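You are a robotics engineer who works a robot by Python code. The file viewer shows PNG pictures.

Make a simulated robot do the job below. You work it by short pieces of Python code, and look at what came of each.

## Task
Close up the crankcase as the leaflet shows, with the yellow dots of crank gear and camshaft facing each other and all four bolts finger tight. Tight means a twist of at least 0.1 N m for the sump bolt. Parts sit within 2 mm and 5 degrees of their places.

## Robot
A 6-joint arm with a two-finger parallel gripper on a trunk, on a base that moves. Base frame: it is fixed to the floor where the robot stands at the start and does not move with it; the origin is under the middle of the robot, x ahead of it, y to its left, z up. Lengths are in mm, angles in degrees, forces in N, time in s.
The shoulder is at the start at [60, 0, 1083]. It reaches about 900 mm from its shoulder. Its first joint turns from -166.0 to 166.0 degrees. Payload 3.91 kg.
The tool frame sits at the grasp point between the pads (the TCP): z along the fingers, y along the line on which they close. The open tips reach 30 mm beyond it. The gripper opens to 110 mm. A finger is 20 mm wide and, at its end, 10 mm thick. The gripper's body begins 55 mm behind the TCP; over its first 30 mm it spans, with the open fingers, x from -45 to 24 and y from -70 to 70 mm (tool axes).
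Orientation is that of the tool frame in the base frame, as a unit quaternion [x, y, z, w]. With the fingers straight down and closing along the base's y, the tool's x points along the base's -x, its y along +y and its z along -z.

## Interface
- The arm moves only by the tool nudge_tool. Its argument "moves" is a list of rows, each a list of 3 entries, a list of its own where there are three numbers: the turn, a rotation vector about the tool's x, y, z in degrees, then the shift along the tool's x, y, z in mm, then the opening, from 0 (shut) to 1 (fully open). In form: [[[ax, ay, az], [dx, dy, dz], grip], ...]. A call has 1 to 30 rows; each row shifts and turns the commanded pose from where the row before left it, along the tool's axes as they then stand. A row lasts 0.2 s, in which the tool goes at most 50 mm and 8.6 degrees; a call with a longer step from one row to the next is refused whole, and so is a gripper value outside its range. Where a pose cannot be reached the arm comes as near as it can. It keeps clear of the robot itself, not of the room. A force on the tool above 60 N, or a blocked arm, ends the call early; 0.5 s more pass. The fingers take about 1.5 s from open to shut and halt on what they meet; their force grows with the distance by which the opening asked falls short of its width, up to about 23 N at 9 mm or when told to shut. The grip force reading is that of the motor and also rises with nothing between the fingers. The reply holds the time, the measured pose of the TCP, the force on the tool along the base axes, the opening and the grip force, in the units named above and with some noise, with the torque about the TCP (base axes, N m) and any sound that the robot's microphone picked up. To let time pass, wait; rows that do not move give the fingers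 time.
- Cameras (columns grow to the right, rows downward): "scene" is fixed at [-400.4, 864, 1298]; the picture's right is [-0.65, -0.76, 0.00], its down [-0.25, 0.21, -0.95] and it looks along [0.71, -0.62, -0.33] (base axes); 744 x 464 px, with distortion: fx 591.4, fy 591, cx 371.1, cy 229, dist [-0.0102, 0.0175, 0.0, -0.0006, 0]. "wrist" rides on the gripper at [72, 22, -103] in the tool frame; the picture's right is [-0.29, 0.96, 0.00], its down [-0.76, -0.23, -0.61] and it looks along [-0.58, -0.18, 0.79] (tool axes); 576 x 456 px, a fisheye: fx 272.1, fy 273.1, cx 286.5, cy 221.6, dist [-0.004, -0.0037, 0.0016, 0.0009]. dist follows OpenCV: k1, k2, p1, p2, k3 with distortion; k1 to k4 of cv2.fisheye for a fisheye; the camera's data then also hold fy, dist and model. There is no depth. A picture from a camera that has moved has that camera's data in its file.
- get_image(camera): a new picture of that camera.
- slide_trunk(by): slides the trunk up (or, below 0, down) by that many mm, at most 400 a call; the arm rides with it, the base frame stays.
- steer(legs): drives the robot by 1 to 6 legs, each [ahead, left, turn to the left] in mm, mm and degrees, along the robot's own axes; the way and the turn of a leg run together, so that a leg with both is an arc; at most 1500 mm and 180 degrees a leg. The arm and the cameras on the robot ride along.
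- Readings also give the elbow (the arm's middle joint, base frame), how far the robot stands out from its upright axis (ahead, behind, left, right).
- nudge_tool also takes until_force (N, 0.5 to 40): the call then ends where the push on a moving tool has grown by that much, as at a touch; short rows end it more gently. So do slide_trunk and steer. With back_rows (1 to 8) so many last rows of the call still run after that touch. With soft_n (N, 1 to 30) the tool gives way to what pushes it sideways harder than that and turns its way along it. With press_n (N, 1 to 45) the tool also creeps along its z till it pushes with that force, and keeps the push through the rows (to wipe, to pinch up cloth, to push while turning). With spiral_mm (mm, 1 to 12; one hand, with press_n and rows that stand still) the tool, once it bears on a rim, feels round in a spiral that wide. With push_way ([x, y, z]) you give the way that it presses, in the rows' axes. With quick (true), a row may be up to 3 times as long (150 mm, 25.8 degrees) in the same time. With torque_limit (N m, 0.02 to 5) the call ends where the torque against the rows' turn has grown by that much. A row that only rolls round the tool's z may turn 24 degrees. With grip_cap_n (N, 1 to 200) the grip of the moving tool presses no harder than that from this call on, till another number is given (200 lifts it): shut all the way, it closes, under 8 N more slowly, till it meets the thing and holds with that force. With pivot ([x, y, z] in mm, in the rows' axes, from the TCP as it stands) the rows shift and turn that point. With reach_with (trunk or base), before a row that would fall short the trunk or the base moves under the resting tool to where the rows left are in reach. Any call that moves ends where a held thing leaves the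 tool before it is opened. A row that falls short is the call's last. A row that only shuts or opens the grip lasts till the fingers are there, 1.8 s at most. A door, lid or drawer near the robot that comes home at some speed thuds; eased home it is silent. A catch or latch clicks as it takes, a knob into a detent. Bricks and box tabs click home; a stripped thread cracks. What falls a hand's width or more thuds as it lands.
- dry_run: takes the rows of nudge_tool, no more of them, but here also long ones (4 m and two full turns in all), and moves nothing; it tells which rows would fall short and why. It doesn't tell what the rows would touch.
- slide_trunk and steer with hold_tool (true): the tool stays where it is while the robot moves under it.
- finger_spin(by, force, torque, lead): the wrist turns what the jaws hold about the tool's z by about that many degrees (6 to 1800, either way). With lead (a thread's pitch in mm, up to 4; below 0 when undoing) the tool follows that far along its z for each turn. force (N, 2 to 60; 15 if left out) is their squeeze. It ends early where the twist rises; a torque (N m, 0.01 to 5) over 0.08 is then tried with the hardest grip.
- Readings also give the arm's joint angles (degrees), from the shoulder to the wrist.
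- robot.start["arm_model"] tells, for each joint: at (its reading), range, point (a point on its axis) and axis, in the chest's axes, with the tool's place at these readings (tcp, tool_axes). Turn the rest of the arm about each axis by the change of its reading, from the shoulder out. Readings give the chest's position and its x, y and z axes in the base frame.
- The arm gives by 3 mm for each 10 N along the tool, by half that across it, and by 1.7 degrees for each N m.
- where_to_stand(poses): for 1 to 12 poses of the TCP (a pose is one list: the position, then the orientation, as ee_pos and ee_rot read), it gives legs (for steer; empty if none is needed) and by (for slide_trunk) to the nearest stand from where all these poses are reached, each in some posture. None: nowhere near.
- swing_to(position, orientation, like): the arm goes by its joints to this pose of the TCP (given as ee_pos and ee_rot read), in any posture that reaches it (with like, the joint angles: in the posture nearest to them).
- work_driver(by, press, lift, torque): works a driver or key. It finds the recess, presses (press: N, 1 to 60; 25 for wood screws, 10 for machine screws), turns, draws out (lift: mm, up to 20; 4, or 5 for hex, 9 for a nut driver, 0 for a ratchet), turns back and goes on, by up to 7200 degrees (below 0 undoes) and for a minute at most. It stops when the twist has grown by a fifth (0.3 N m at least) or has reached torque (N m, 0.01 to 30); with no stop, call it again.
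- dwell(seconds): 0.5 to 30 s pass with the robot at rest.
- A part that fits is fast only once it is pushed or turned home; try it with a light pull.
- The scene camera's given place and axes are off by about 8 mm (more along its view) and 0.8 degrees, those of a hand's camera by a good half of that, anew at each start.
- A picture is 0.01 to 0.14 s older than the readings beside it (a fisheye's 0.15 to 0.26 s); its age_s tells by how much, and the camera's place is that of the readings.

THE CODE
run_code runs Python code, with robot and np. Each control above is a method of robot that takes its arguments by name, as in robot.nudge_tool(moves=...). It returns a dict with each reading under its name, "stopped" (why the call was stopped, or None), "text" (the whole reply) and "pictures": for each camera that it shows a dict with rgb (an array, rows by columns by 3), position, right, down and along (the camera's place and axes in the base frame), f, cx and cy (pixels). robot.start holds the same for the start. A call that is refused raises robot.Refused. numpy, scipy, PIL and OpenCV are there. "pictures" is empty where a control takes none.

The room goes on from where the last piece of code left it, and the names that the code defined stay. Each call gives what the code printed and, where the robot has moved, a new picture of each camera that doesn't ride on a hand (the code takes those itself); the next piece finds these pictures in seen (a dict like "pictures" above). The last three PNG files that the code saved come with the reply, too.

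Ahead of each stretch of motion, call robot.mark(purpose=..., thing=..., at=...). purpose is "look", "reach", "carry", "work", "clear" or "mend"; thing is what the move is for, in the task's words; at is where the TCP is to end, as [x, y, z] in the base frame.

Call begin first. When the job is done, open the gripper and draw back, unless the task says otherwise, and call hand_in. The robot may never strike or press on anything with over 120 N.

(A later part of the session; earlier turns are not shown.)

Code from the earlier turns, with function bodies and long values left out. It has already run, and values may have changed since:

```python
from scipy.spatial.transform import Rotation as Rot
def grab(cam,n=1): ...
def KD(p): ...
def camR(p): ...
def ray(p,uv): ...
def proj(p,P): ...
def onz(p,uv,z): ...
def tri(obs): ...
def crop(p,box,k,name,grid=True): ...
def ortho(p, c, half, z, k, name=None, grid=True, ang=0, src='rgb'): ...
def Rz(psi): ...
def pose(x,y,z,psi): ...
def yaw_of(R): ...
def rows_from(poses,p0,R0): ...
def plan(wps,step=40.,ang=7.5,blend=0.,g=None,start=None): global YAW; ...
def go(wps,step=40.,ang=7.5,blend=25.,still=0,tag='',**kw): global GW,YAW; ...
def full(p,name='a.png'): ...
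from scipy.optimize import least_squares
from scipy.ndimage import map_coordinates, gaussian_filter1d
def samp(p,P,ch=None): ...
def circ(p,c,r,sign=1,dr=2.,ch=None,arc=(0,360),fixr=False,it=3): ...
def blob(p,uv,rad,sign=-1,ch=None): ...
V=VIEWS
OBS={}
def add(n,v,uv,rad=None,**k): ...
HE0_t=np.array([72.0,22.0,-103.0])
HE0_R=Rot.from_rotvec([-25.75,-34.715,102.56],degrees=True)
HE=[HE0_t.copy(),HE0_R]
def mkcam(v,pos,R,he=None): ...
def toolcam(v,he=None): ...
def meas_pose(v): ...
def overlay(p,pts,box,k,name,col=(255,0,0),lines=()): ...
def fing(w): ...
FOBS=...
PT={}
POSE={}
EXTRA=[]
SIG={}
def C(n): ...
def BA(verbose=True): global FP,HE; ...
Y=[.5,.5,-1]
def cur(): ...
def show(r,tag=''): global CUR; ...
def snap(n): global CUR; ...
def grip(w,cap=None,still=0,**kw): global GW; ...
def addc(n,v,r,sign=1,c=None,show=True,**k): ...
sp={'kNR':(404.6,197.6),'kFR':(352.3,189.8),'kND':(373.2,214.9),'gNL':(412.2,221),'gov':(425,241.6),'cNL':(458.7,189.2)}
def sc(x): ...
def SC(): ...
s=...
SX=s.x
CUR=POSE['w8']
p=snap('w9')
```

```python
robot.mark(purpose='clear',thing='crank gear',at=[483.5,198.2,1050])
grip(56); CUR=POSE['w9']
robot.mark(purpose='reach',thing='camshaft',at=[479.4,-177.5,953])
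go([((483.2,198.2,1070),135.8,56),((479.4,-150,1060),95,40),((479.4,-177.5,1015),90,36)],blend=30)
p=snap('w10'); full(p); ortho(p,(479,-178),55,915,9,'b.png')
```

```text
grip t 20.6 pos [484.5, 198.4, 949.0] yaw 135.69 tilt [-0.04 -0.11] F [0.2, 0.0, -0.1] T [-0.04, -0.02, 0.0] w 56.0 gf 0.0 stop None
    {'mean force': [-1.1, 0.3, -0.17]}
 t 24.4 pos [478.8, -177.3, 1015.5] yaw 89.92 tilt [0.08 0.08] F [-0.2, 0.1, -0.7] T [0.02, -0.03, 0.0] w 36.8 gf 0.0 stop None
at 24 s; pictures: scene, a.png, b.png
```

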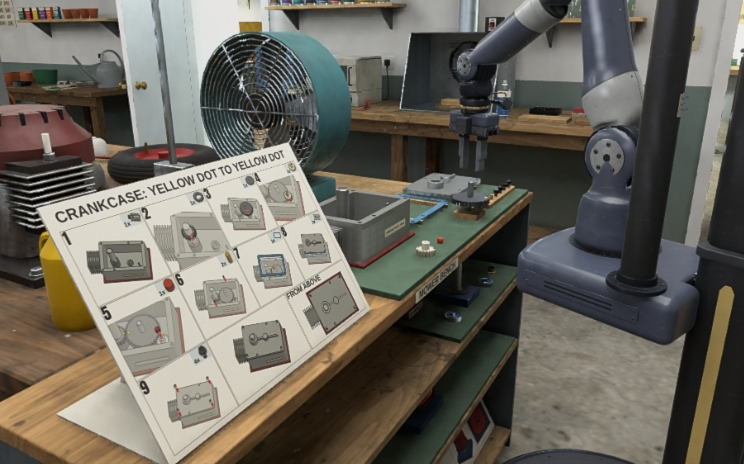

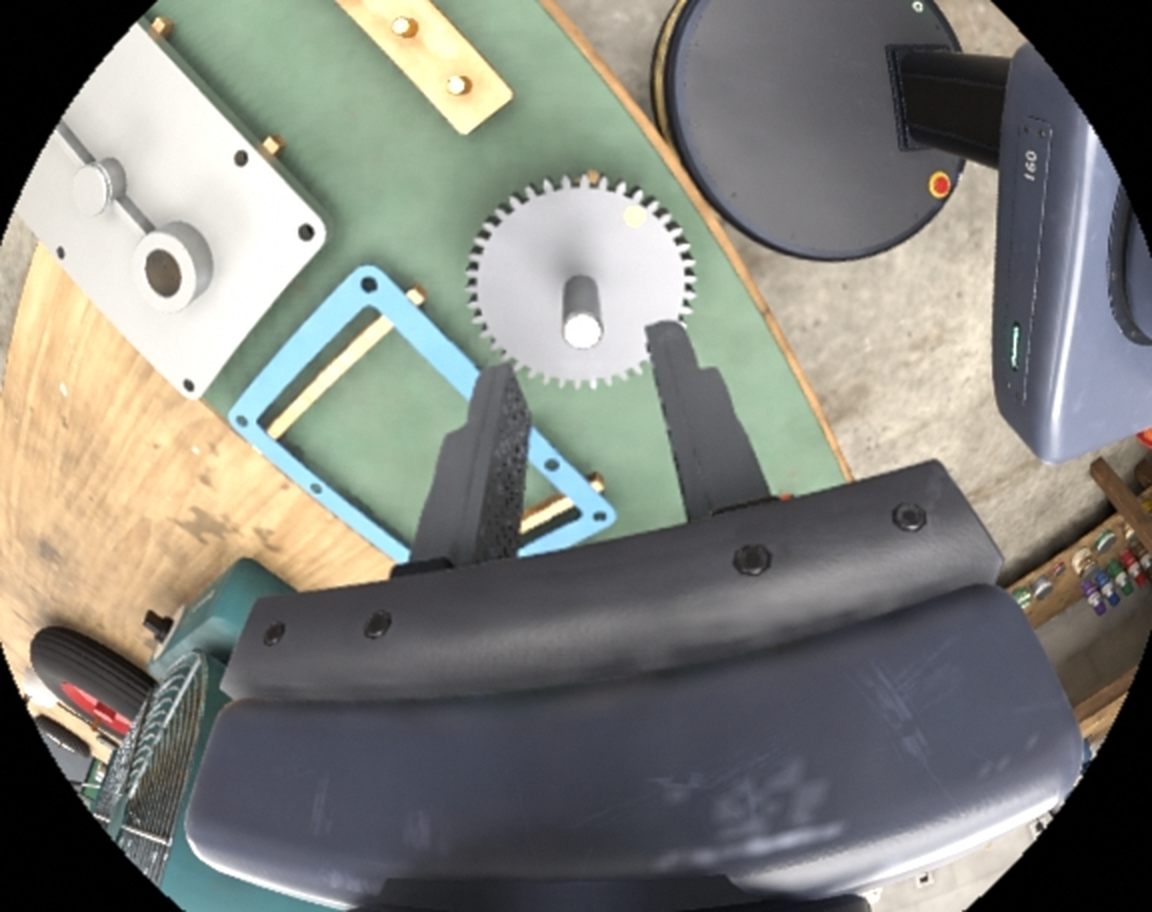

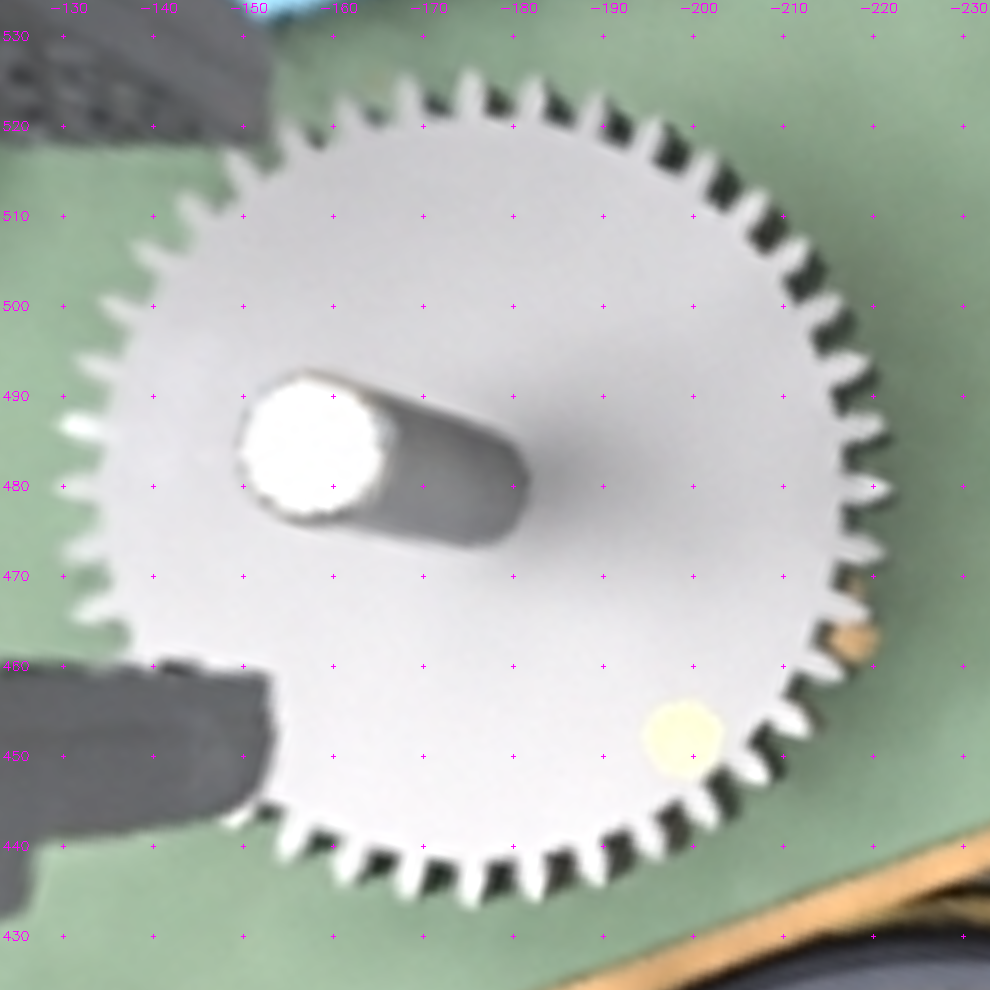

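```python
B=[0,0,1]
for n in ('gNR','gFR','gFD','gNL'): addc(n,'w10',4.2,ch=B,dr=2.5)
for n in ('cNL','cND'): addc(n,'w10',4.2,dr=2.5)
def addp(n,v,uv,z,r,sign=1,**k): addc(n,v,r,sign,c=onz(C(v),uv,z),**k)
addp('gND','w10',(275.5,232),879.5,4.2,ch=B);addp('gND','w2',(508.5,66),879.5,4.2,ch=B)
addp('cFL','w10',(93.7,192.3),888,4.2);addp('cFD','w10',(30,126),888,4.2);addp('cFD','w2',(341.7,251.3),888,4.2);addp('cNR','w2',(244.3,204.3),888,4.2)
addc('dw1','w10',3,-1,ch=B,dr=1.5)
for v in ('w3','w4'): addc('dw1',v,3,-1,ch=B,dr=1.2)
addp('dw2','w10',(200.3,12.7),892,3,-1,ch=B,dr=1.5);addp('dw2','w4',(345,56.5),892,3,-1,ch=B,dr=1.2);addp('dw2','w3',(329.7,56.5),892,3,-1,ch=B,dr=1.2)
def gearfit(p,c,N,r0,r1,arc=(0,360),ch=None,mask=None):
    # centre and tooth phase from the tooth pattern
    a=np.radians(np.arange(arc[0],arc[1],.5)); rs=np.linspace(r0,r1,5)
    def amp(x):
        P=np.stack([x[0]+np.outer(np.cos(a),rs),x[1]+np.outer(np.sin(a),rs),np.full((len(a),5),c[2])],-1)
        I=samp(p,P,ch).mean(1); I=I-gaussian_filter1d(I,720/N*.6); return (I*np.exp(1j*N*a)).mean()
    from scipy.optimize import minimize
    s=minimize(lambda x:-abs(amp(x)),c[:2],method='Nelder-Mead',options=dict(initial_simplex=[c[:2],[c[0]+.5,c[1]],[c[0],c[1]+.5]]))
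    return np.r_[s.x,c[2]],np.degrees(np.angle(amp(s.x)))/N,-s.fun
g=gearfit(C('w10'),(480,-175.5,915),40,42.5,45,arc=(-225,50));print(g);OBS[('cam0','w10')]=proj(C('w10'),g[0])[0]
OBS[('cam0','w2')]=proj(C('w2'),(479.3,-176.7,913))[0]
BA()
print(onz(C('w10'),proj(C('w10'),(484.3,-157.8,915)),952))
```

```text
gNR w10 [ 578.84 -197.34  879.68] d [0.29 3.05] r 4.17 e 0.10
gFR w10 [ 700.94 -151.8   879.69] d [0.26 3.02] r 4.08 e 0.10
gFD w10 [680.27 -90.02 879.69] d [0.4  2.79] r 4.14 e 0.16
gNL w10 [512.26 -19.15 879.68] d [0.15 2.33] r 3.93 e 0.13
cNL w10 [ 593.09 -234.8   888.04] d [0.37 3.08] r 4.22 e 0.08
cND w10 [ 608.67 -282.44  888.04] d [0.57 2.83] r 3.99 e 0.07
gND w10 [528.02 -66.52 879.5 ] d [0.12 0.15] r 4.24 e 0.20
gND w2 [527.71 -68.95 879.5 ] d [0.09 0.06] r 3.98 e 0.14
cFL w10 [ 715.2 -189.3  888. ] d [-0.37  0.16] r 4.14 e 0.12
cFD w10 [ 761.02 -305.9   888.  ] d [ 0.09 -0.21] r 3.90 e 0.14
cFD w2 [ 760.56 -309.18  888.  ] d [0.44 0.12] r 3.56 e 0.12
cNR w2 [ 659.2  -417.07  888.  ] d [-0.2  -0.01] r 4.08 e 0.13
dw1 w10 [ 503.12 -268.99  892.67] d [-0.48  3.63] r 2.96 e 0.19
dw1 w3 [ 503.55 -272.36  892.67] d [-0.06  0.26] r 3.16 e 0.06
dw1 w4 [ 503.57 -272.68  892.67] d [-0.04 -0.06] r 3.24 e 0.05
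dw2 w10 [ 515.69 -301.26  892.  ] d [ 0.25 -0.24] r 3.19 e 0.05
dw2 w4 [ 515.94 -305.58  892.  ] d [0.12 0.19] r 3.26 e 0.04
dw2 w3 [ 516.04 -305.45  892.  ] d [0.01 0.16] r 3.19 e 0.08
(array([ 479.68, -175.15,  915.  ]), np.float64(0.06805305148138754), np.float64(35.40698688268965))
HE [ 2.51 -3.37 -0.82  0.15  0.26 -0.23 -0.49  0.02  1.54] sd [0.37 0.24 0.75 0.07 0.06 0.06 0.12 0.49 0.38] cost 59.2 118
  w0 [ 0.07  0.46 -0.46  0.01  0.03  0.02] n 11 rms 0.15 []
  w1 [-0.09  0.16  0.12  0.03 -0.01  0.04] n 3 rms 0.08 []
  w2 [ 0.68  0.41 -0.24 -0.04 -0.04 -0.03] n 13 rms 0.13 []
  w3 [-0.59 -0.08  0.85  0.05 -0.   -0.05] n 8 rms 0.12 []
  w4 [ 0.44  0.03 -0.25 -0.03  0.02  0.05] n 9 rms 0.10 []
  w6 [-0.56  0.32 -0.02  0.03  0.02  0.05] n 8 rms 0.20 []
  w7 [-0.2  -0.48  0.02 -0.06  0.06 -0.1 ] n 7 rms 0.21 []
  w8 [ 0.3   0.77  0.08  0.04 -0.03  0.  ] n 5 rms 0.08 []
  w9 [ 0.2  -0.01  0.02  0.02 -0.03  0.08] n 5 rms 0.10 []
  w10 [-0.24 -1.59 -0.11 -0.04  0.02 -0.06] n 11 rms 0.15 []
    gNR [ 578.3  -200.1   880.66] [0.41 0.35 1.01] 6
    gNL [512.12 -21.58 880.67] [0.32 0.46 1.  ] 5
    gND [527.52 -69.85 881.55] [0.62 1.93 2.43] 2
    gFL [634.41  23.82 880.67] [0.48 0.61 1.02] 3
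    cNL [ 592.58 -237.46  888.74] [0.49 0.36 1.05] 5
    dot [ 564.01 -337.24  881.66] [0.63 0.31 1.43] 4
    gFR [ 700.47 -154.74  880.65] [0.66 0.53 1.02] 4
    gFD [679.72 -92.84 880.67] [0.59 0.61 1.02] 4
    gear0 [ 579.33 -343.75  880.93] [0.69 0.33 1.39] 4
    cND [ 607.96 -284.99  888.75] [0.57 0.32 1.06] 3
    dw1 [ 503.11 -271.36  891.57] [0.37 0.42 1.34] 4
    kNR [473.44  38.77 955.01] [0.35 0.44 0.97] 2
    kFR [595.53  84.05 955.  ] [0.43 0.6  0.98] 2
    kND [422.53 169.39 955.04] [0.44 0.42 0.97] 4
    kFD [574.97 145.85 955.01] [0.36 0.47 0.98] 4
    gov [365.82  83.92 895.57] [0.43 0.37 1.03] 5
    kFL [529.44 262.94 955.  ] [0.39 0.7  0.98] 3
    camb [507.27 135.3  895.57] [0.32 0.43 1.32] 4
    pin [490.64  75.19 946.64] [0.45 0.54 1.31] 3
    key [471.75 191.92 931.62] [0.64 0.92 1.94] 2
    cFD [ 761.12 -309.05  888.14] [1.92 0.49 1.82] 2
    dw2 [ 515.9  -304.49  888.86] [0.39 0.29 1.28] 3
    cam0 [ 479.26 -177.2   915.38] [0.33 0.8  1.79] 2
[ 479.75 -175.17  952.  ]
at 24 s; pictures: none, as the robot has not moved
```

```python
CUR=POSE['w10']; print(CUR[0])
go([((479.3,-177.2,954),90,30)],step=22)
grip(0)
p=snap('w11'); full(p)
for n in ('gNR','gFR','gFD'): addc(n,'w11',4.2,ch=B,dr=3)
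for n in ('cNL','cND'): addc(n,'w11',4.2,dr=3)
BA(False);print(POSE['w11'][0])
ortho(toolcam(V['w11']),(0,0),55,POSE['w11'][0][2]-915.4,9,'b.png'); crop(SC(),(430,150,520,230),10,'c.png')
```

```text
[ 478.3  -178.9  1014.73]
 t 25.6 pos [479.6, -176.5, 955.0] yaw 89.92 tilt [-0.08  0.08] F [-0.3, 0.5, 0.0] T [0.01, -0.01, -0.02] w 31.0 gf 0.0 stop None
grip t 26.3 pos [479.3, -176.9, 955.5] yaw 89.92 tilt [0. 0.] F [0.2, 0.3, -0.9] T [-0.01, 0.02, -0.03] w 13.7 gf 23.3 stop None
    {'mean force': [-0.44, 0.19, -0.13]}
gNR w11 [ 578.82 -199.82  880.66] d [0.53 0.28] r 4.22 e 0.10
gFR w11 [ 702.07 -154.32  880.65] d [1.61 0.43] r 4.11 e 0.14
gFD w11 [681.3  -92.02 880.67] d [1.57 0.82] r 4.15 e 0.10
cNL w11 [ 593.36 -237.46  888.74] d [0.78 0.01] r 4.33 e 0.00
cND w11 [ 609.   -285.47  888.75] d [ 1.04 -0.48] r 4.13 e 0.09
HE [ 2.55 -3.44 -0.84  0.14  0.29 -0.22 -0.49  0.02  1.55] sd [0.35 0.22 0.72 0.07 0.06 0.06 0.12 0.49 0.37] cost 62.7 128
  w10 [-0.24 -1.62  0.08 -0.04  0.01 -0.07] n 11 rms 0.15 []
  w11 [-0.06  0.03 -0.56  0.01  0.04  0.02] n 5 rms 0.13 []
[ 479.19 -176.17  954.81]
at 26 s; pictures: scene, a.png, b.png, c.png
```

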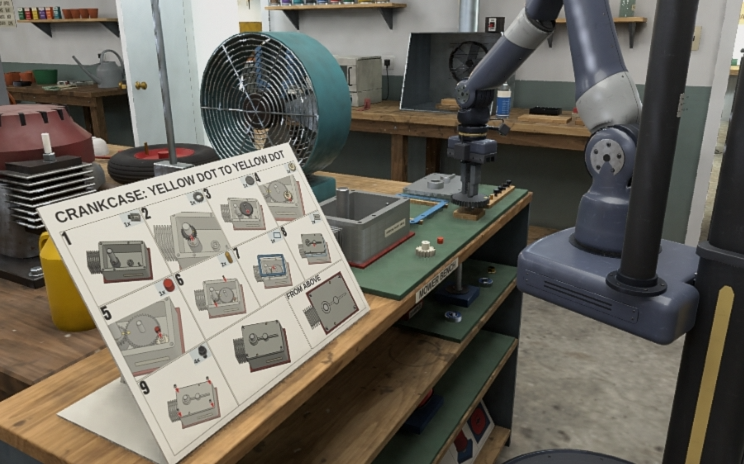

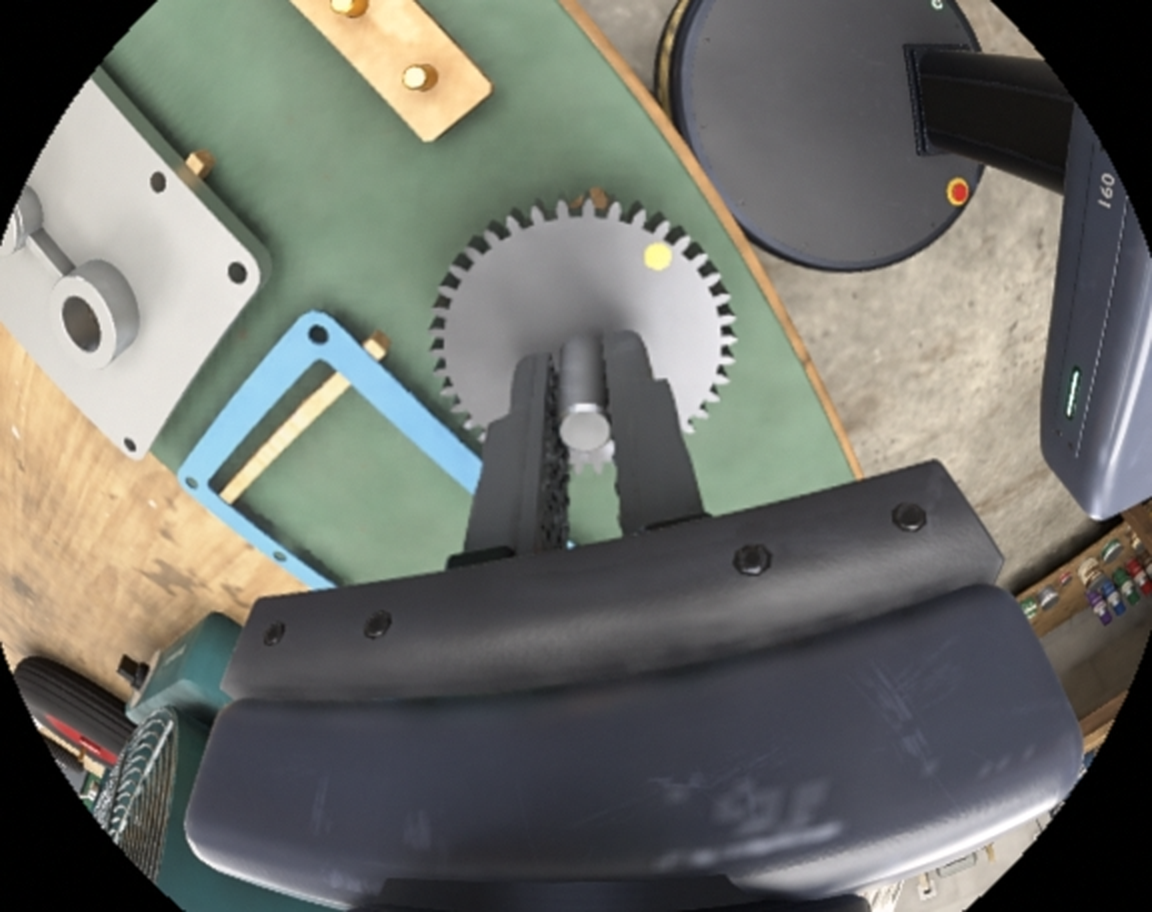

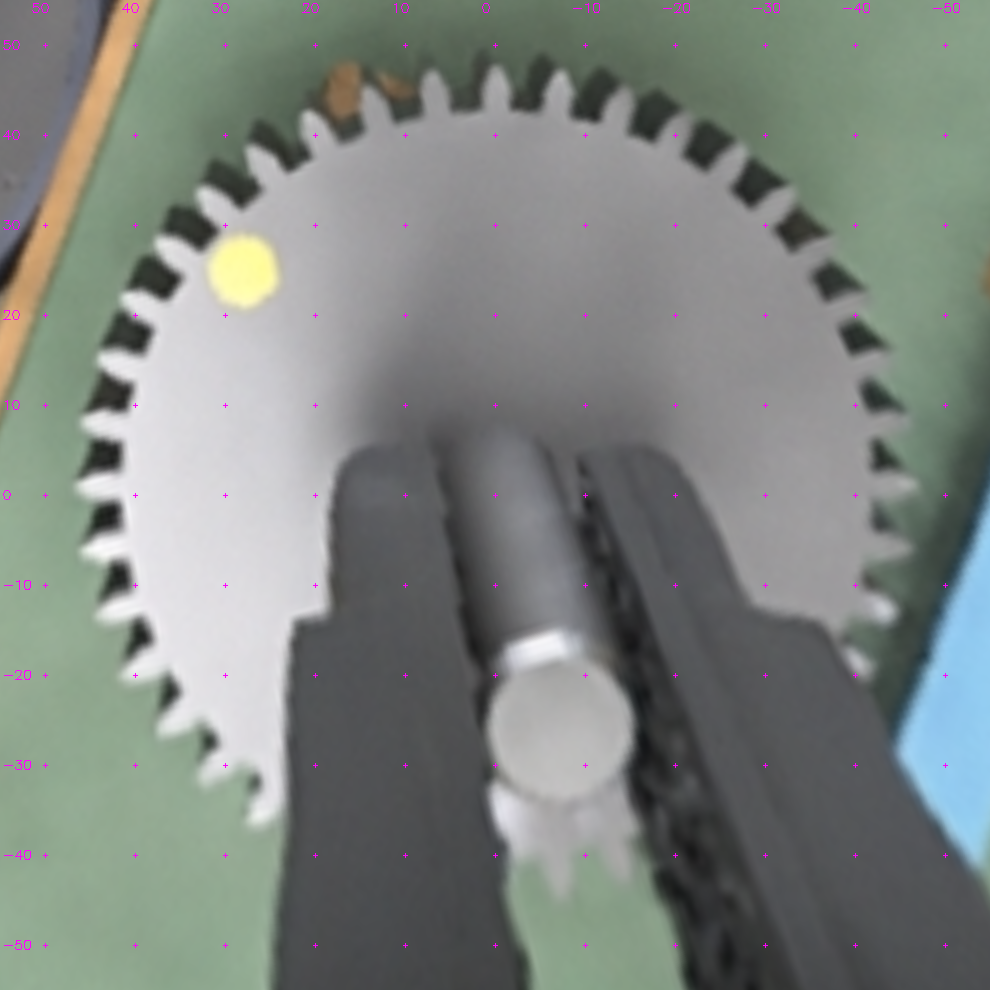

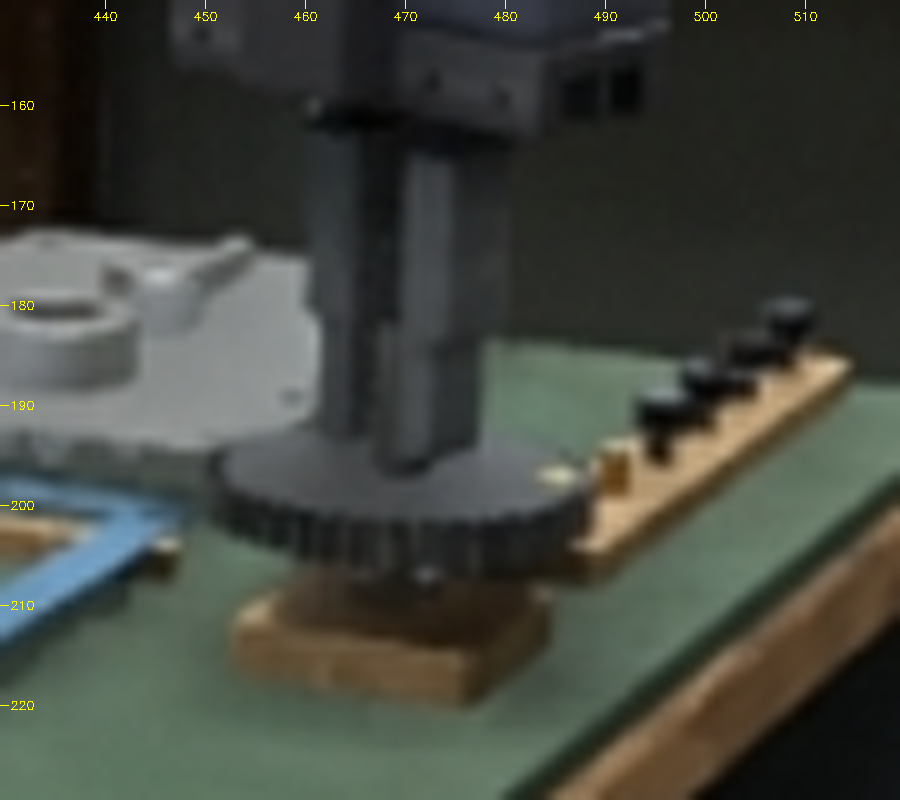

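```python
CUR=POSE['w11']; p0=CUR[0]
robot.mark(purpose='carry',thing='camshaft',at=[508.2,135,968])
go([(p0+[0,0,30],89.9),(p0+[0,0,125],70),((508.2,135,1080),-20.1),((508.2,135,1030),-20.1)],blend=35)
p=snap('w12'); full(p); crop(SC(),(300,110,440,240),8,'c.png')
print({k:proj(p,PT[k])[0] for k in PT if k[0]=='k'})
```

```text
t 31.0 pos [508.9, 135.3, 1031.4] yaw -19.92 tilt [-0.02 -0.11] F [0.4, 0.6, -6.4] T [-0.02, 0.01, -0.01] w 13.7 gf 22.8 stop None
{'kNR': array([169.89, 190.76]), 'kFR': array([301.35, 256.01]), 'kND': array([253.58,  25.57]), 'kFD': array([349.34, 208.51]), 'key': array([324.65,  62.89]), 'kFL': array([451.34,  88.93]), 'kNL': array([303.05, -34.36])}
at 31 s; pictures: scene, a.png, c.png
```

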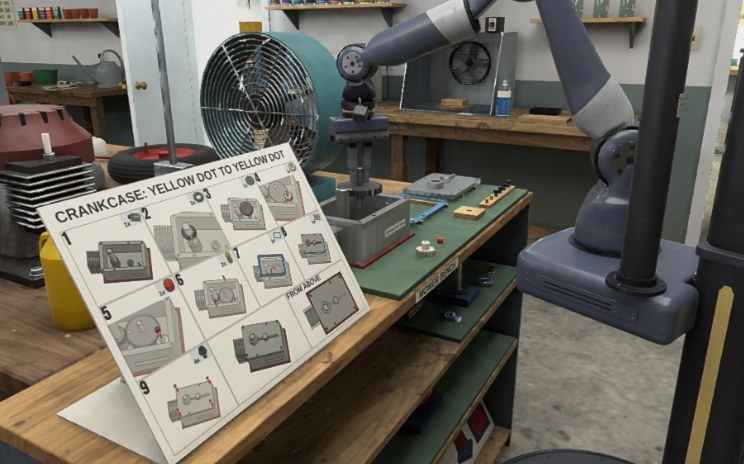

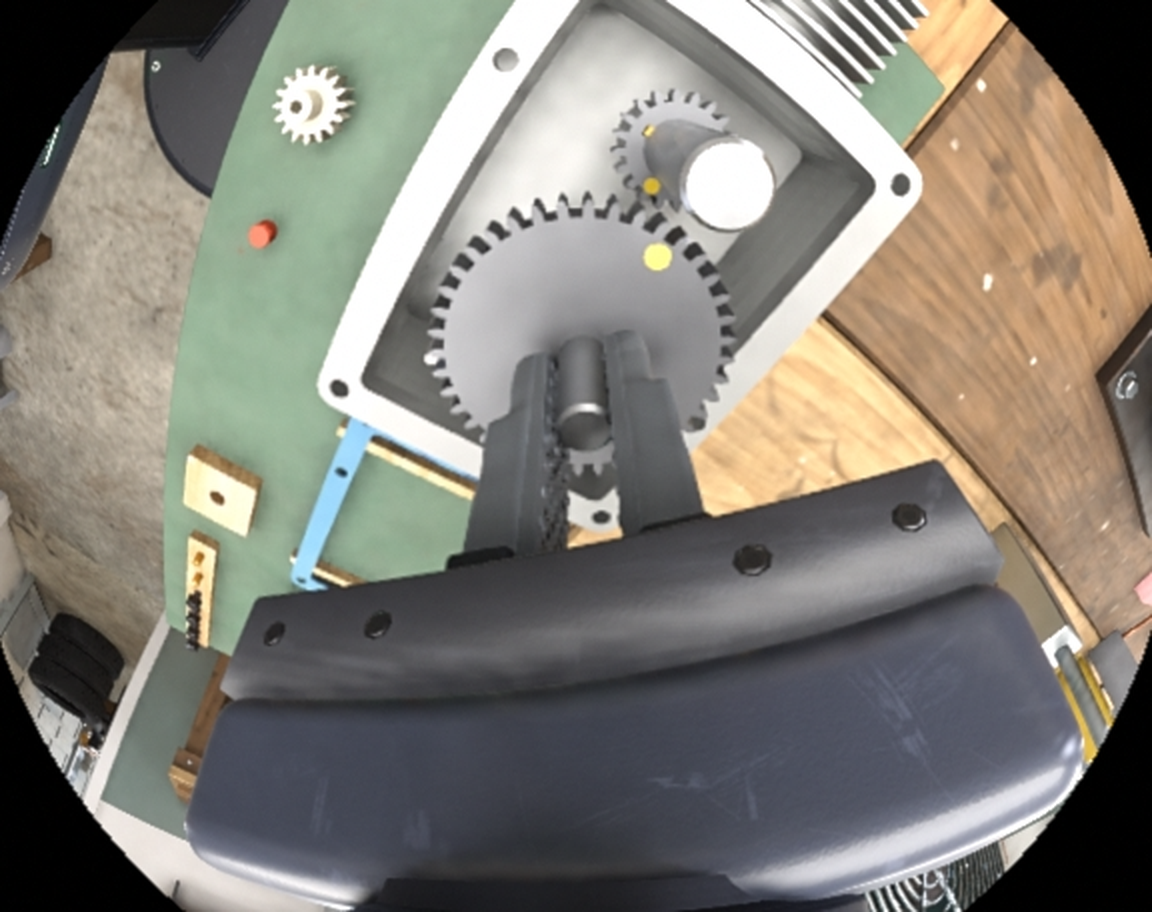

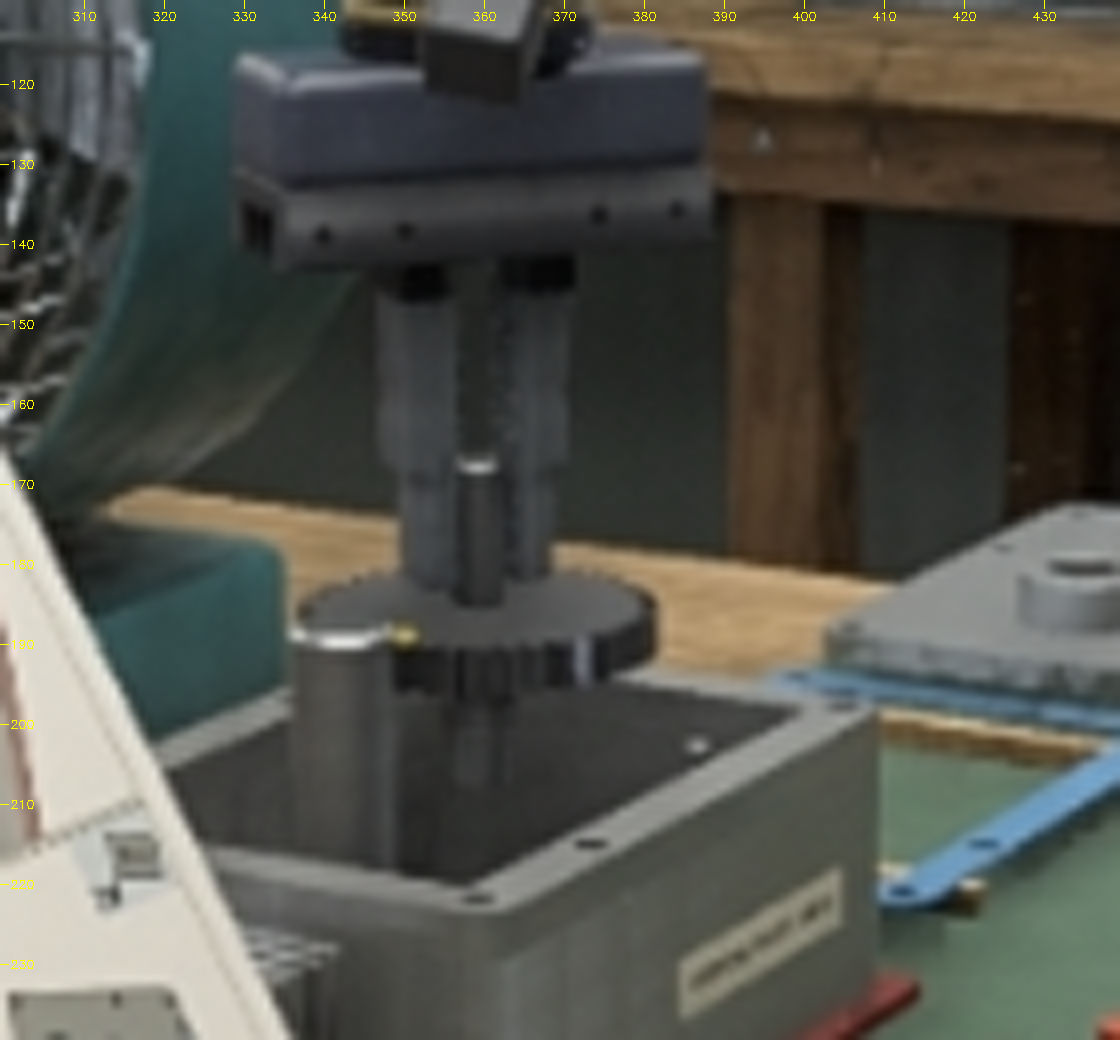

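```python
PS=np.array([.9,.9,.7,.08,.08,.08])
def BA(verbose=False):
    global HE,FP
    cnt={}
    for (m,v) in OBS: cnt[m]=cnt.get(m,0)+1
    names=[m for m in cnt if cnt[m]>=2]; ob=[(m,v) for (m,v) in OBS if cnt[m]>=2]
    vs=[v for v in V if any(v==b for a,b in ob)]
    for m in names:
        if m not in PT: PT[m]=tri([(C(v),OBS[(a,v)]) for a,v in ob if a==m])[0]
    mp=[meas_pose(V[v]) for v in vs]; MP=np.array([m[0] for m in mp]); MR=Rot.concatenate([m[1] for m in mp])
    vi=np.array([vs.index(b) for a,b in ob]); pi=np.array([names.index(a) for a,b in ob]); uv=np.array([OBS[k] for k in ob]); sg=np.array([SIG.get(a,.2) for a,b in ob])[:,None]
    I={k:V['w0'][k] for k in ('f','fy','cx','cy','dist','model')}; I.update(position=np.zeros(3),right=[1,0,0],down=[0,1,0],along=[0,0,1]); nv=len(vs)
    def un(x):
        he=[HE0_t+x[:3],HE0_R*Rot.from_rotvec(x[3:6],degrees=True)]; d=x[10:10+6*nv].reshape(-1,6)
        return he,d,MP+d[:,:3],Rot.from_rotvec(d[:,3:],degrees=True)*MR,x[10+6*nv:].reshape(-1,3)
    def err(he,P,R,X):
        cp=P+R.apply(he[0]); M=(R*he[1]).as_matrix(); return proj(I,np.einsum('ni,nij->nj',X[pi]-cp[vi],M[vi]))-uv
    def f(x):
        he,d,P,R,X=un(x); e=(err(he,P,R,X)/sg).ravel()
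        res=[x[:3]/3,x[3:6]/.35,x[6:10]/[.7,.5,.7,.015],(d/PS).ravel(),e/(1+(e/2.5)**2)**.25]
        tc=toolcam(I,he); hw=10+x[6]; tz=30+x[7]
        for w,a,b,c in FOBS:
            h=(w*(1+x[9])+x[8])/2; res.append(((proj(tc,[[hw,-h,tz],[-hw,-h,tz],[hw,h,tz]])-[a,b,c])/.5).ravel())
        D=dict(zip(names,X))
        for e in EXTRA: res.append(np.atleast_1d(e(D,he,None)).ravel())
        return np.concatenate(res)
    x0=np.r_[HE[0]-HE0_t,(HE0_R.inv()*HE[1]).as_rotvec(degrees=True),np.zeros(4+6*nv),np.concatenate([PT[m] for m in names])]
    s=least_squares(f,x0,max_nfev=15,ftol=1e-4,x_scale='jac'); he,d,P,R,X=un(s.x); HE=he; POSE.update({v:(P[i],R[i]) for i,v in enumerate(vs)}); PT.update(zip(names,X)); FP=s.x[6:10]
    sd=np.sqrt(np.diag(np.linalg.pinv(s.jac.T@s.jac)))
    print('HE',s.x[:9],s.x[9]*100,'sd',sd[:6],'cost',round(2*s.cost,1),len(s.fun)-len(x0))
    E=np.linalg.norm(err(he,P,R,X),axis=1)
    for i,v in enumerate(vs):
        e=E[vi==i]
        if verbose or i>=nv-1: print(' ',v,d[i],'n',len(e),'rms %.2f'%np.sqrt((e**2).mean()),[(names[j],round(float(q),1)) for j,q in zip(pi[vi==i],e) if q>.6])
    print('  pose',P[-1],'yaw %.2f'%yaw_of(R[nv-1]),'tilt',np.degrees(R[nv-1].apply([0,0,1])[:2]))
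    if verbose:
        for j,m in enumerate(names): print('   ',m,X[j],cnt[m])
zr=955
addp('kND','w12',(252.7,29.5),zr,3.9);addp('kFL','w12',(450,92),zr,4.2);addp('kNR','w12',(169.3,193.5),zr,4.2);addp('kFR','w12',(300.5,258.3),zr,4.2)
add('gov','w12',(147.7,53),4);addp('dot1','w12',(325.3,92.7),929,3.3,-1,ch=Y,dr=1.5);addp('dot1','w9',(297,166),929,3.3,-1,ch=Y,dr=1.5)
addp('gND','w12',(170.3,235.3),880.7,4.2,ch=B,dr=3)
add('red','w12',proj(C('w12'),circ(C('w12'),onz(C('w12'),(129.5,118.5),880),6.5,-1,ch=[1,0,0])[0])[0])
for v,uv in (('w8',(458.5,30)),('w7',(443,33)),('w6',(410,88.7))): addp('red',v,uv,880,6.5,-1,ch=[1,0,0])
SIG['red']=.4
BA(True)
for v in ('w11','w12'):
    tc=toolcam(V[v]); zt=POSE['w11'][0][2]-PT['cam0'][2]
    print(gearfit(tc,(1,0,zt),40,43,45.5,arc=(-100,120)),circ(tc,(25,28,zt-.6),4,-1,ch=Y))
ortho(C('w12'),(484,198),40,928,10,'a.png')
```

```text
kND w12 [424.16 167.15 955.  ] d [-0.13 -0.18] r 3.99 e 0.06
kFL w12 [531.09 260.73 955.  ] d [-0.02 -0.07] r 4.31 e 0.07
kNR w12 [474.96  35.75 955.  ] d [ 0.09 -0.37] r 4.11 e 0.07
kFR w12 [597.48  81.64 955.  ] d [-0.18  0.05] r 4.23 e 0.19
dot1 w12 [491.53 179.62 929.  ] d [0.01 0.1 ] r 2.87 e 0.05
dot1 w9 [489.92 181.99 929.  ] d [-0.1   0.16] r 3.03 e 0.04
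gND w12 [529.29 -73.32 880.7 ] d [ 0.47 -0.79] r 3.93 e 0.23
red w8 [391.24  12.74 880.  ] d [-1.23 -0.39] r 6.68 e 0.13
red w7 [391.56  12.86 880.  ] d [-1.   -1.62] r 6.76 e 0.20
red w6 [391.65  13.84 880.  ] d [-0.24 -0.7 ] r 6.75 e 0.07
HE [ 3.25 -3.15 -1.98  0.1   0.23 -0.15 -0.44  0.05  1.15] 1.5096701416866996 sd [0.39 0.22 0.81 0.06 0.06 0.06] cost 59.2 146
  w0 [ 0.42  0.73 -0.75 -0.01  0.03 -0.01] n 11 rms 0.12 []
  w1 [-0.16  0.26  0.15  0.02 -0.01  0.04] n 3 rms 0.07 []
  w2 [ 0.83  0.05 -0.27 -0.04 -0.02 -0.04] n 13 rms 0.11 []
  w3 [-0.5  -0.46  1.21  0.04 -0.   -0.07] n 8 rms 0.11 []
  w4 [ 0.62 -0.33  0.13 -0.04  0.03  0.04] n 9 rms 0.12 []
  w6 [-0.6   0.3   0.16  0.02 -0.02  0.05] n 9 rms 0.18 []
  w7 [-0.19 -0.68 -0.14 -0.06  0.08 -0.12] n 8 rms 0.19 []
  w8 [ 0.29  0.63 -0.04  0.03 -0.03 -0.  ] n 6 rms 0.09 []
  w9 [ 0.11 -0.15  0.23  0.03 -0.04  0.08] n 6 rms 0.07 []
  w10 [-0.26 -1.61  0.15  0.01  0.01 -0.03] n 11 rms 0.14 []
  w11 [ 0.03  0.31 -0.59  0.01  0.03  0.04] n 5 rms 0.10 []
  w12 [-0.57  0.95 -0.24  0.04 -0.   -0.  ] n 8 rms 0.08 []
  pose [ 508.15  135.79 1031.  ] yaw -19.86 tilt [-0.02 -0.02]
    gNR [ 577.85 -200.62  882.55] 7
    gNL [512.09 -22.19 882.54] 5
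    gND [527.41 -70.38 883.25] 3
    gFL [634.25  22.99 882.57] 3
    cNL [ 591.96 -238.01  890.77] 6
    dot [ 563.39 -337.44  883.53] 4
    gFR [ 699.92 -155.53  882.57] 5
    gFD [679.34 -93.69 882.6 ] 5
    gear0 [ 578.66 -343.96  882.82] 4
    cND [ 607.21 -285.46  890.81] 4
    dw1 [ 502.72 -271.75  893.72] 4
    kNR [473.56  38.   956.83] 3
    kFR [595.57  83.21 956.79] 3
    kND [423.17 168.65 956.84] 5
    kFD [574.98 144.95 956.82] 4
    gov [366.18  83.48 897.24] 6
    kFL [529.82 261.67 956.8 ] 4
    camb [507.48 134.57 897.25] 4
    pin [490.8   74.57 948.21] 3
    key [472.16 191.03 933.48] 2
    cFD [ 760.21 -309.61  889.9 ] 2
    dw2 [ 515.39 -304.76  891.13] 3
    cam0 [ 479.05 -177.98  917.59] 2
    dot1 [490.34 181.04 930.89] 2
    red [392.35  13.24 882.89] 4
(array([ 1.86, -0.07, 37.19]), np.float64(0.09416078549988997), np.float64(31.865828934847254)) (array([26.02, 28.  , 36.59]), np.float64(3.732686747571809), 0.06583844675726946)
(array([ 1.63, -0.28, 37.19]), np.float64(0.31239698616617895), np.float64(28.628940394940305)) (array([25.95, 27.97, 36.59]), np.float64(3.8542724027440234), 0.06573643021269904)
at 31 s; pictures: a.png
```

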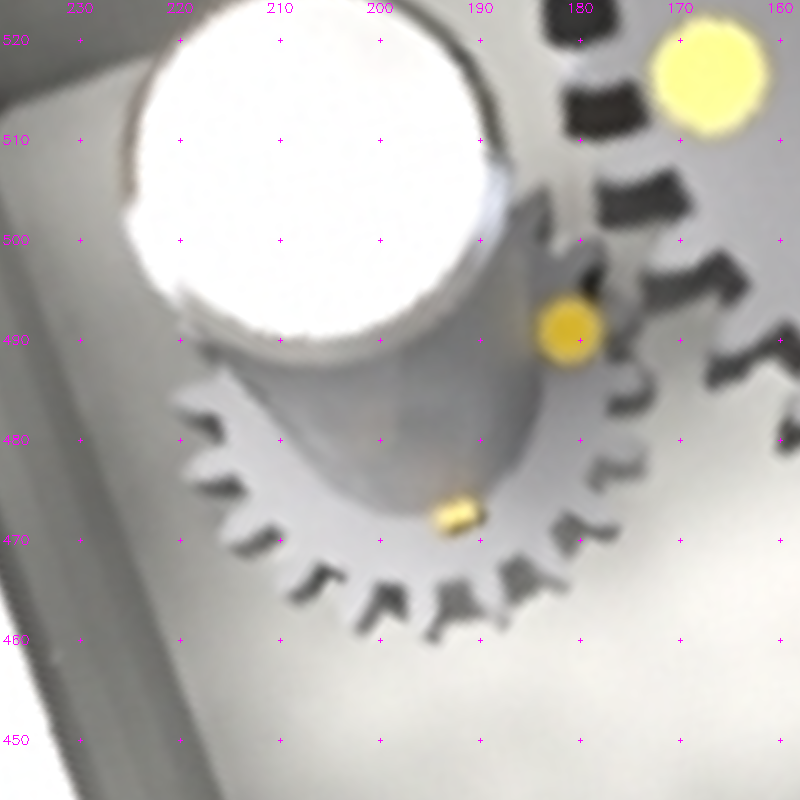

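```python
def loc(v,names,ba=True,dr=3.):
    """locate a view against known holes"""
    for n in names:
        r,sgn,ch={'k':(4.1,1,None),'g':(4.15,1,B),'c':(4.15,1,None),'d':(3.1,-1,Y)}[n[0]]
        if n=='camb': r=8.2
        if n[:2]=='dw': ch=B
        c=PT[n].copy(); c2,r2,e=circ(C(v),c,r,sgn,ch=ch,dr=dr,fixr=True); c2,r2,e=circ(C(v),c2,r,sgn,ch=ch,dr=1.2)
        ok=e<.2 and abs(r2-r)<.5
        print(n,'d',c2[:2]-c[:2],'r %.2f e %.2f'%(r2,e),'' if ok else 'REJECT',end=' | ')
        if ok: OBS[(n,v)]=proj(C(v),c2)[0]
    print()
    if ba:
        BA(); global CUR
        if v in POSE: CUR=POSE[v]
CUR=POSE['w12']
go([((509.15,134.2,992),-20.0)],step=15)
p=snap('w13'); loc('w13',['kND','kFL','kNR']); full(p)
```

```text
t 32.2 pos [508.3, 133.9, 990.8] yaw -19.92 tilt [-0.02 -0.11] F [-0.7, 0.1, -5.5] T [0.02, -0.04, 0.02] w 13.7 gf 22.9 stop None
kND d [-0.1   0.36] r 3.85 e 0.04  | kFL d [-1.07 -0.53] r 4.21 e 0.04  | kNR d [-0.47  1.29] r 4.12 e 0.08  | 
HE [ 3.16 -3.2  -1.87  0.12  0.24 -0.16 -0.45  0.05  1.14] 1.4284084175588918 sd [0.36 0.2  0.77 0.06 0.05 0.06] cost 61.9 152
  w13 [ 0.19 -0.15  0.95  0.03 -0.   -0.  ] n 3 rms 0.05 []
  pose [508.51 133.82 991.91] yaw -19.88 tilt [ 0.06 -0.02]
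at 32 s; pictures: scene, a.png
```

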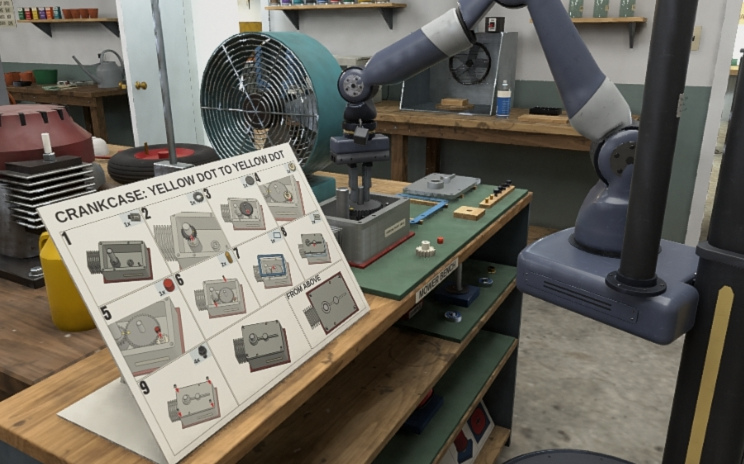

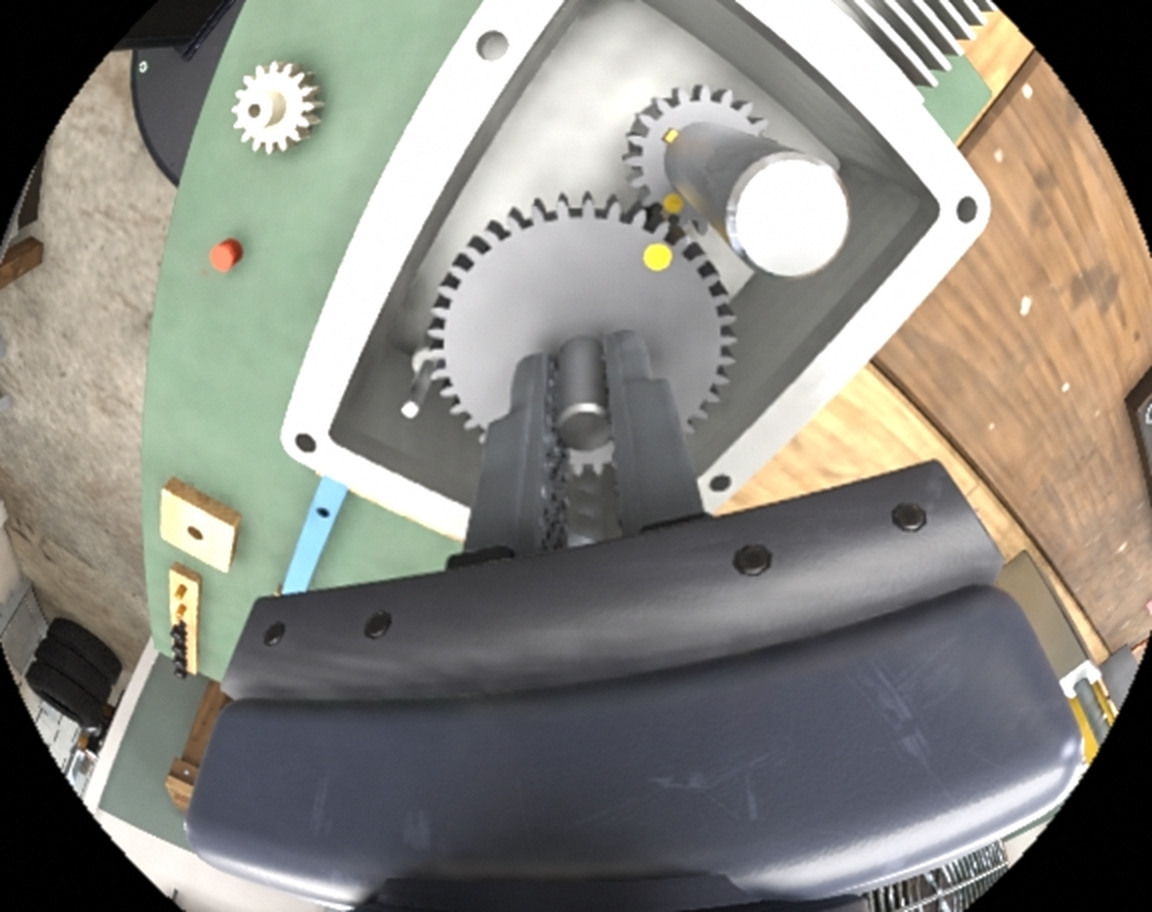

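```python
t=PT['camb']-Rz(-20).apply([1.65,-.2,0]); print(t)
go([((t[0],t[1],988),-20.0),((t[0],t[1],960),-20.0)],step=4,blend=1,until_force=10)
p=snap('w14'); add('pin','w13',(204.3,204.2),4,sign=1); loc('w13',['kFD'],False); loc('w14',['kND','kFL','kNR']); full(p); ortho(C('w14'),(495,140),(70,90),930,7,'b.png'); print(PT['pin'])
```

```text
[509.06 134.28 896.97]
 t 34.5 pos [508.9, 134.5, 966.9] yaw -20.39 tilt [-0.15 -0.21] F [-1.4, -1.2, -2.6] T [-0.03, 0.05, -0.01] w 13.7 gf 23.3 stop stopped in row 9: the force on the tool changed by as much as was asked; the commanded pose now lies on the row's line, as far along as the tool got
    {'stopped in row 9': "the force on the tool changed by as much as was asked; the commanded pose now lies on the row's line, as far along as the tool got"}
kFD d [ 0.08 -0.18] r 3.90 e 0.08  | 
kND d [-0.45 -0.02] r 4.03 e 0.04  | kFL d [-0.66 -0.21] r 4.40 e 0.04  | kNR d [-0.65 -0.03] r 4.28 e 0.08  | 
HE [ 3.1  -3.22 -1.83  0.13  0.24 -0.16 -0.45  0.05  1.13] 1.388490716368328 sd [0.34 0.19 0.74 0.06 0.05 0.05] cost 63.9 162
  w14 [0.45 0.09 0.1  0.02 0.   0.02] n 3 rms 0.07 []
  pose [509.71 133.99 967.25] yaw -20.38 tilt [-0.15 -0.18]
[490.71  74.5  948.24]
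at 35 s; pictures: scene, a.png, b.png
```

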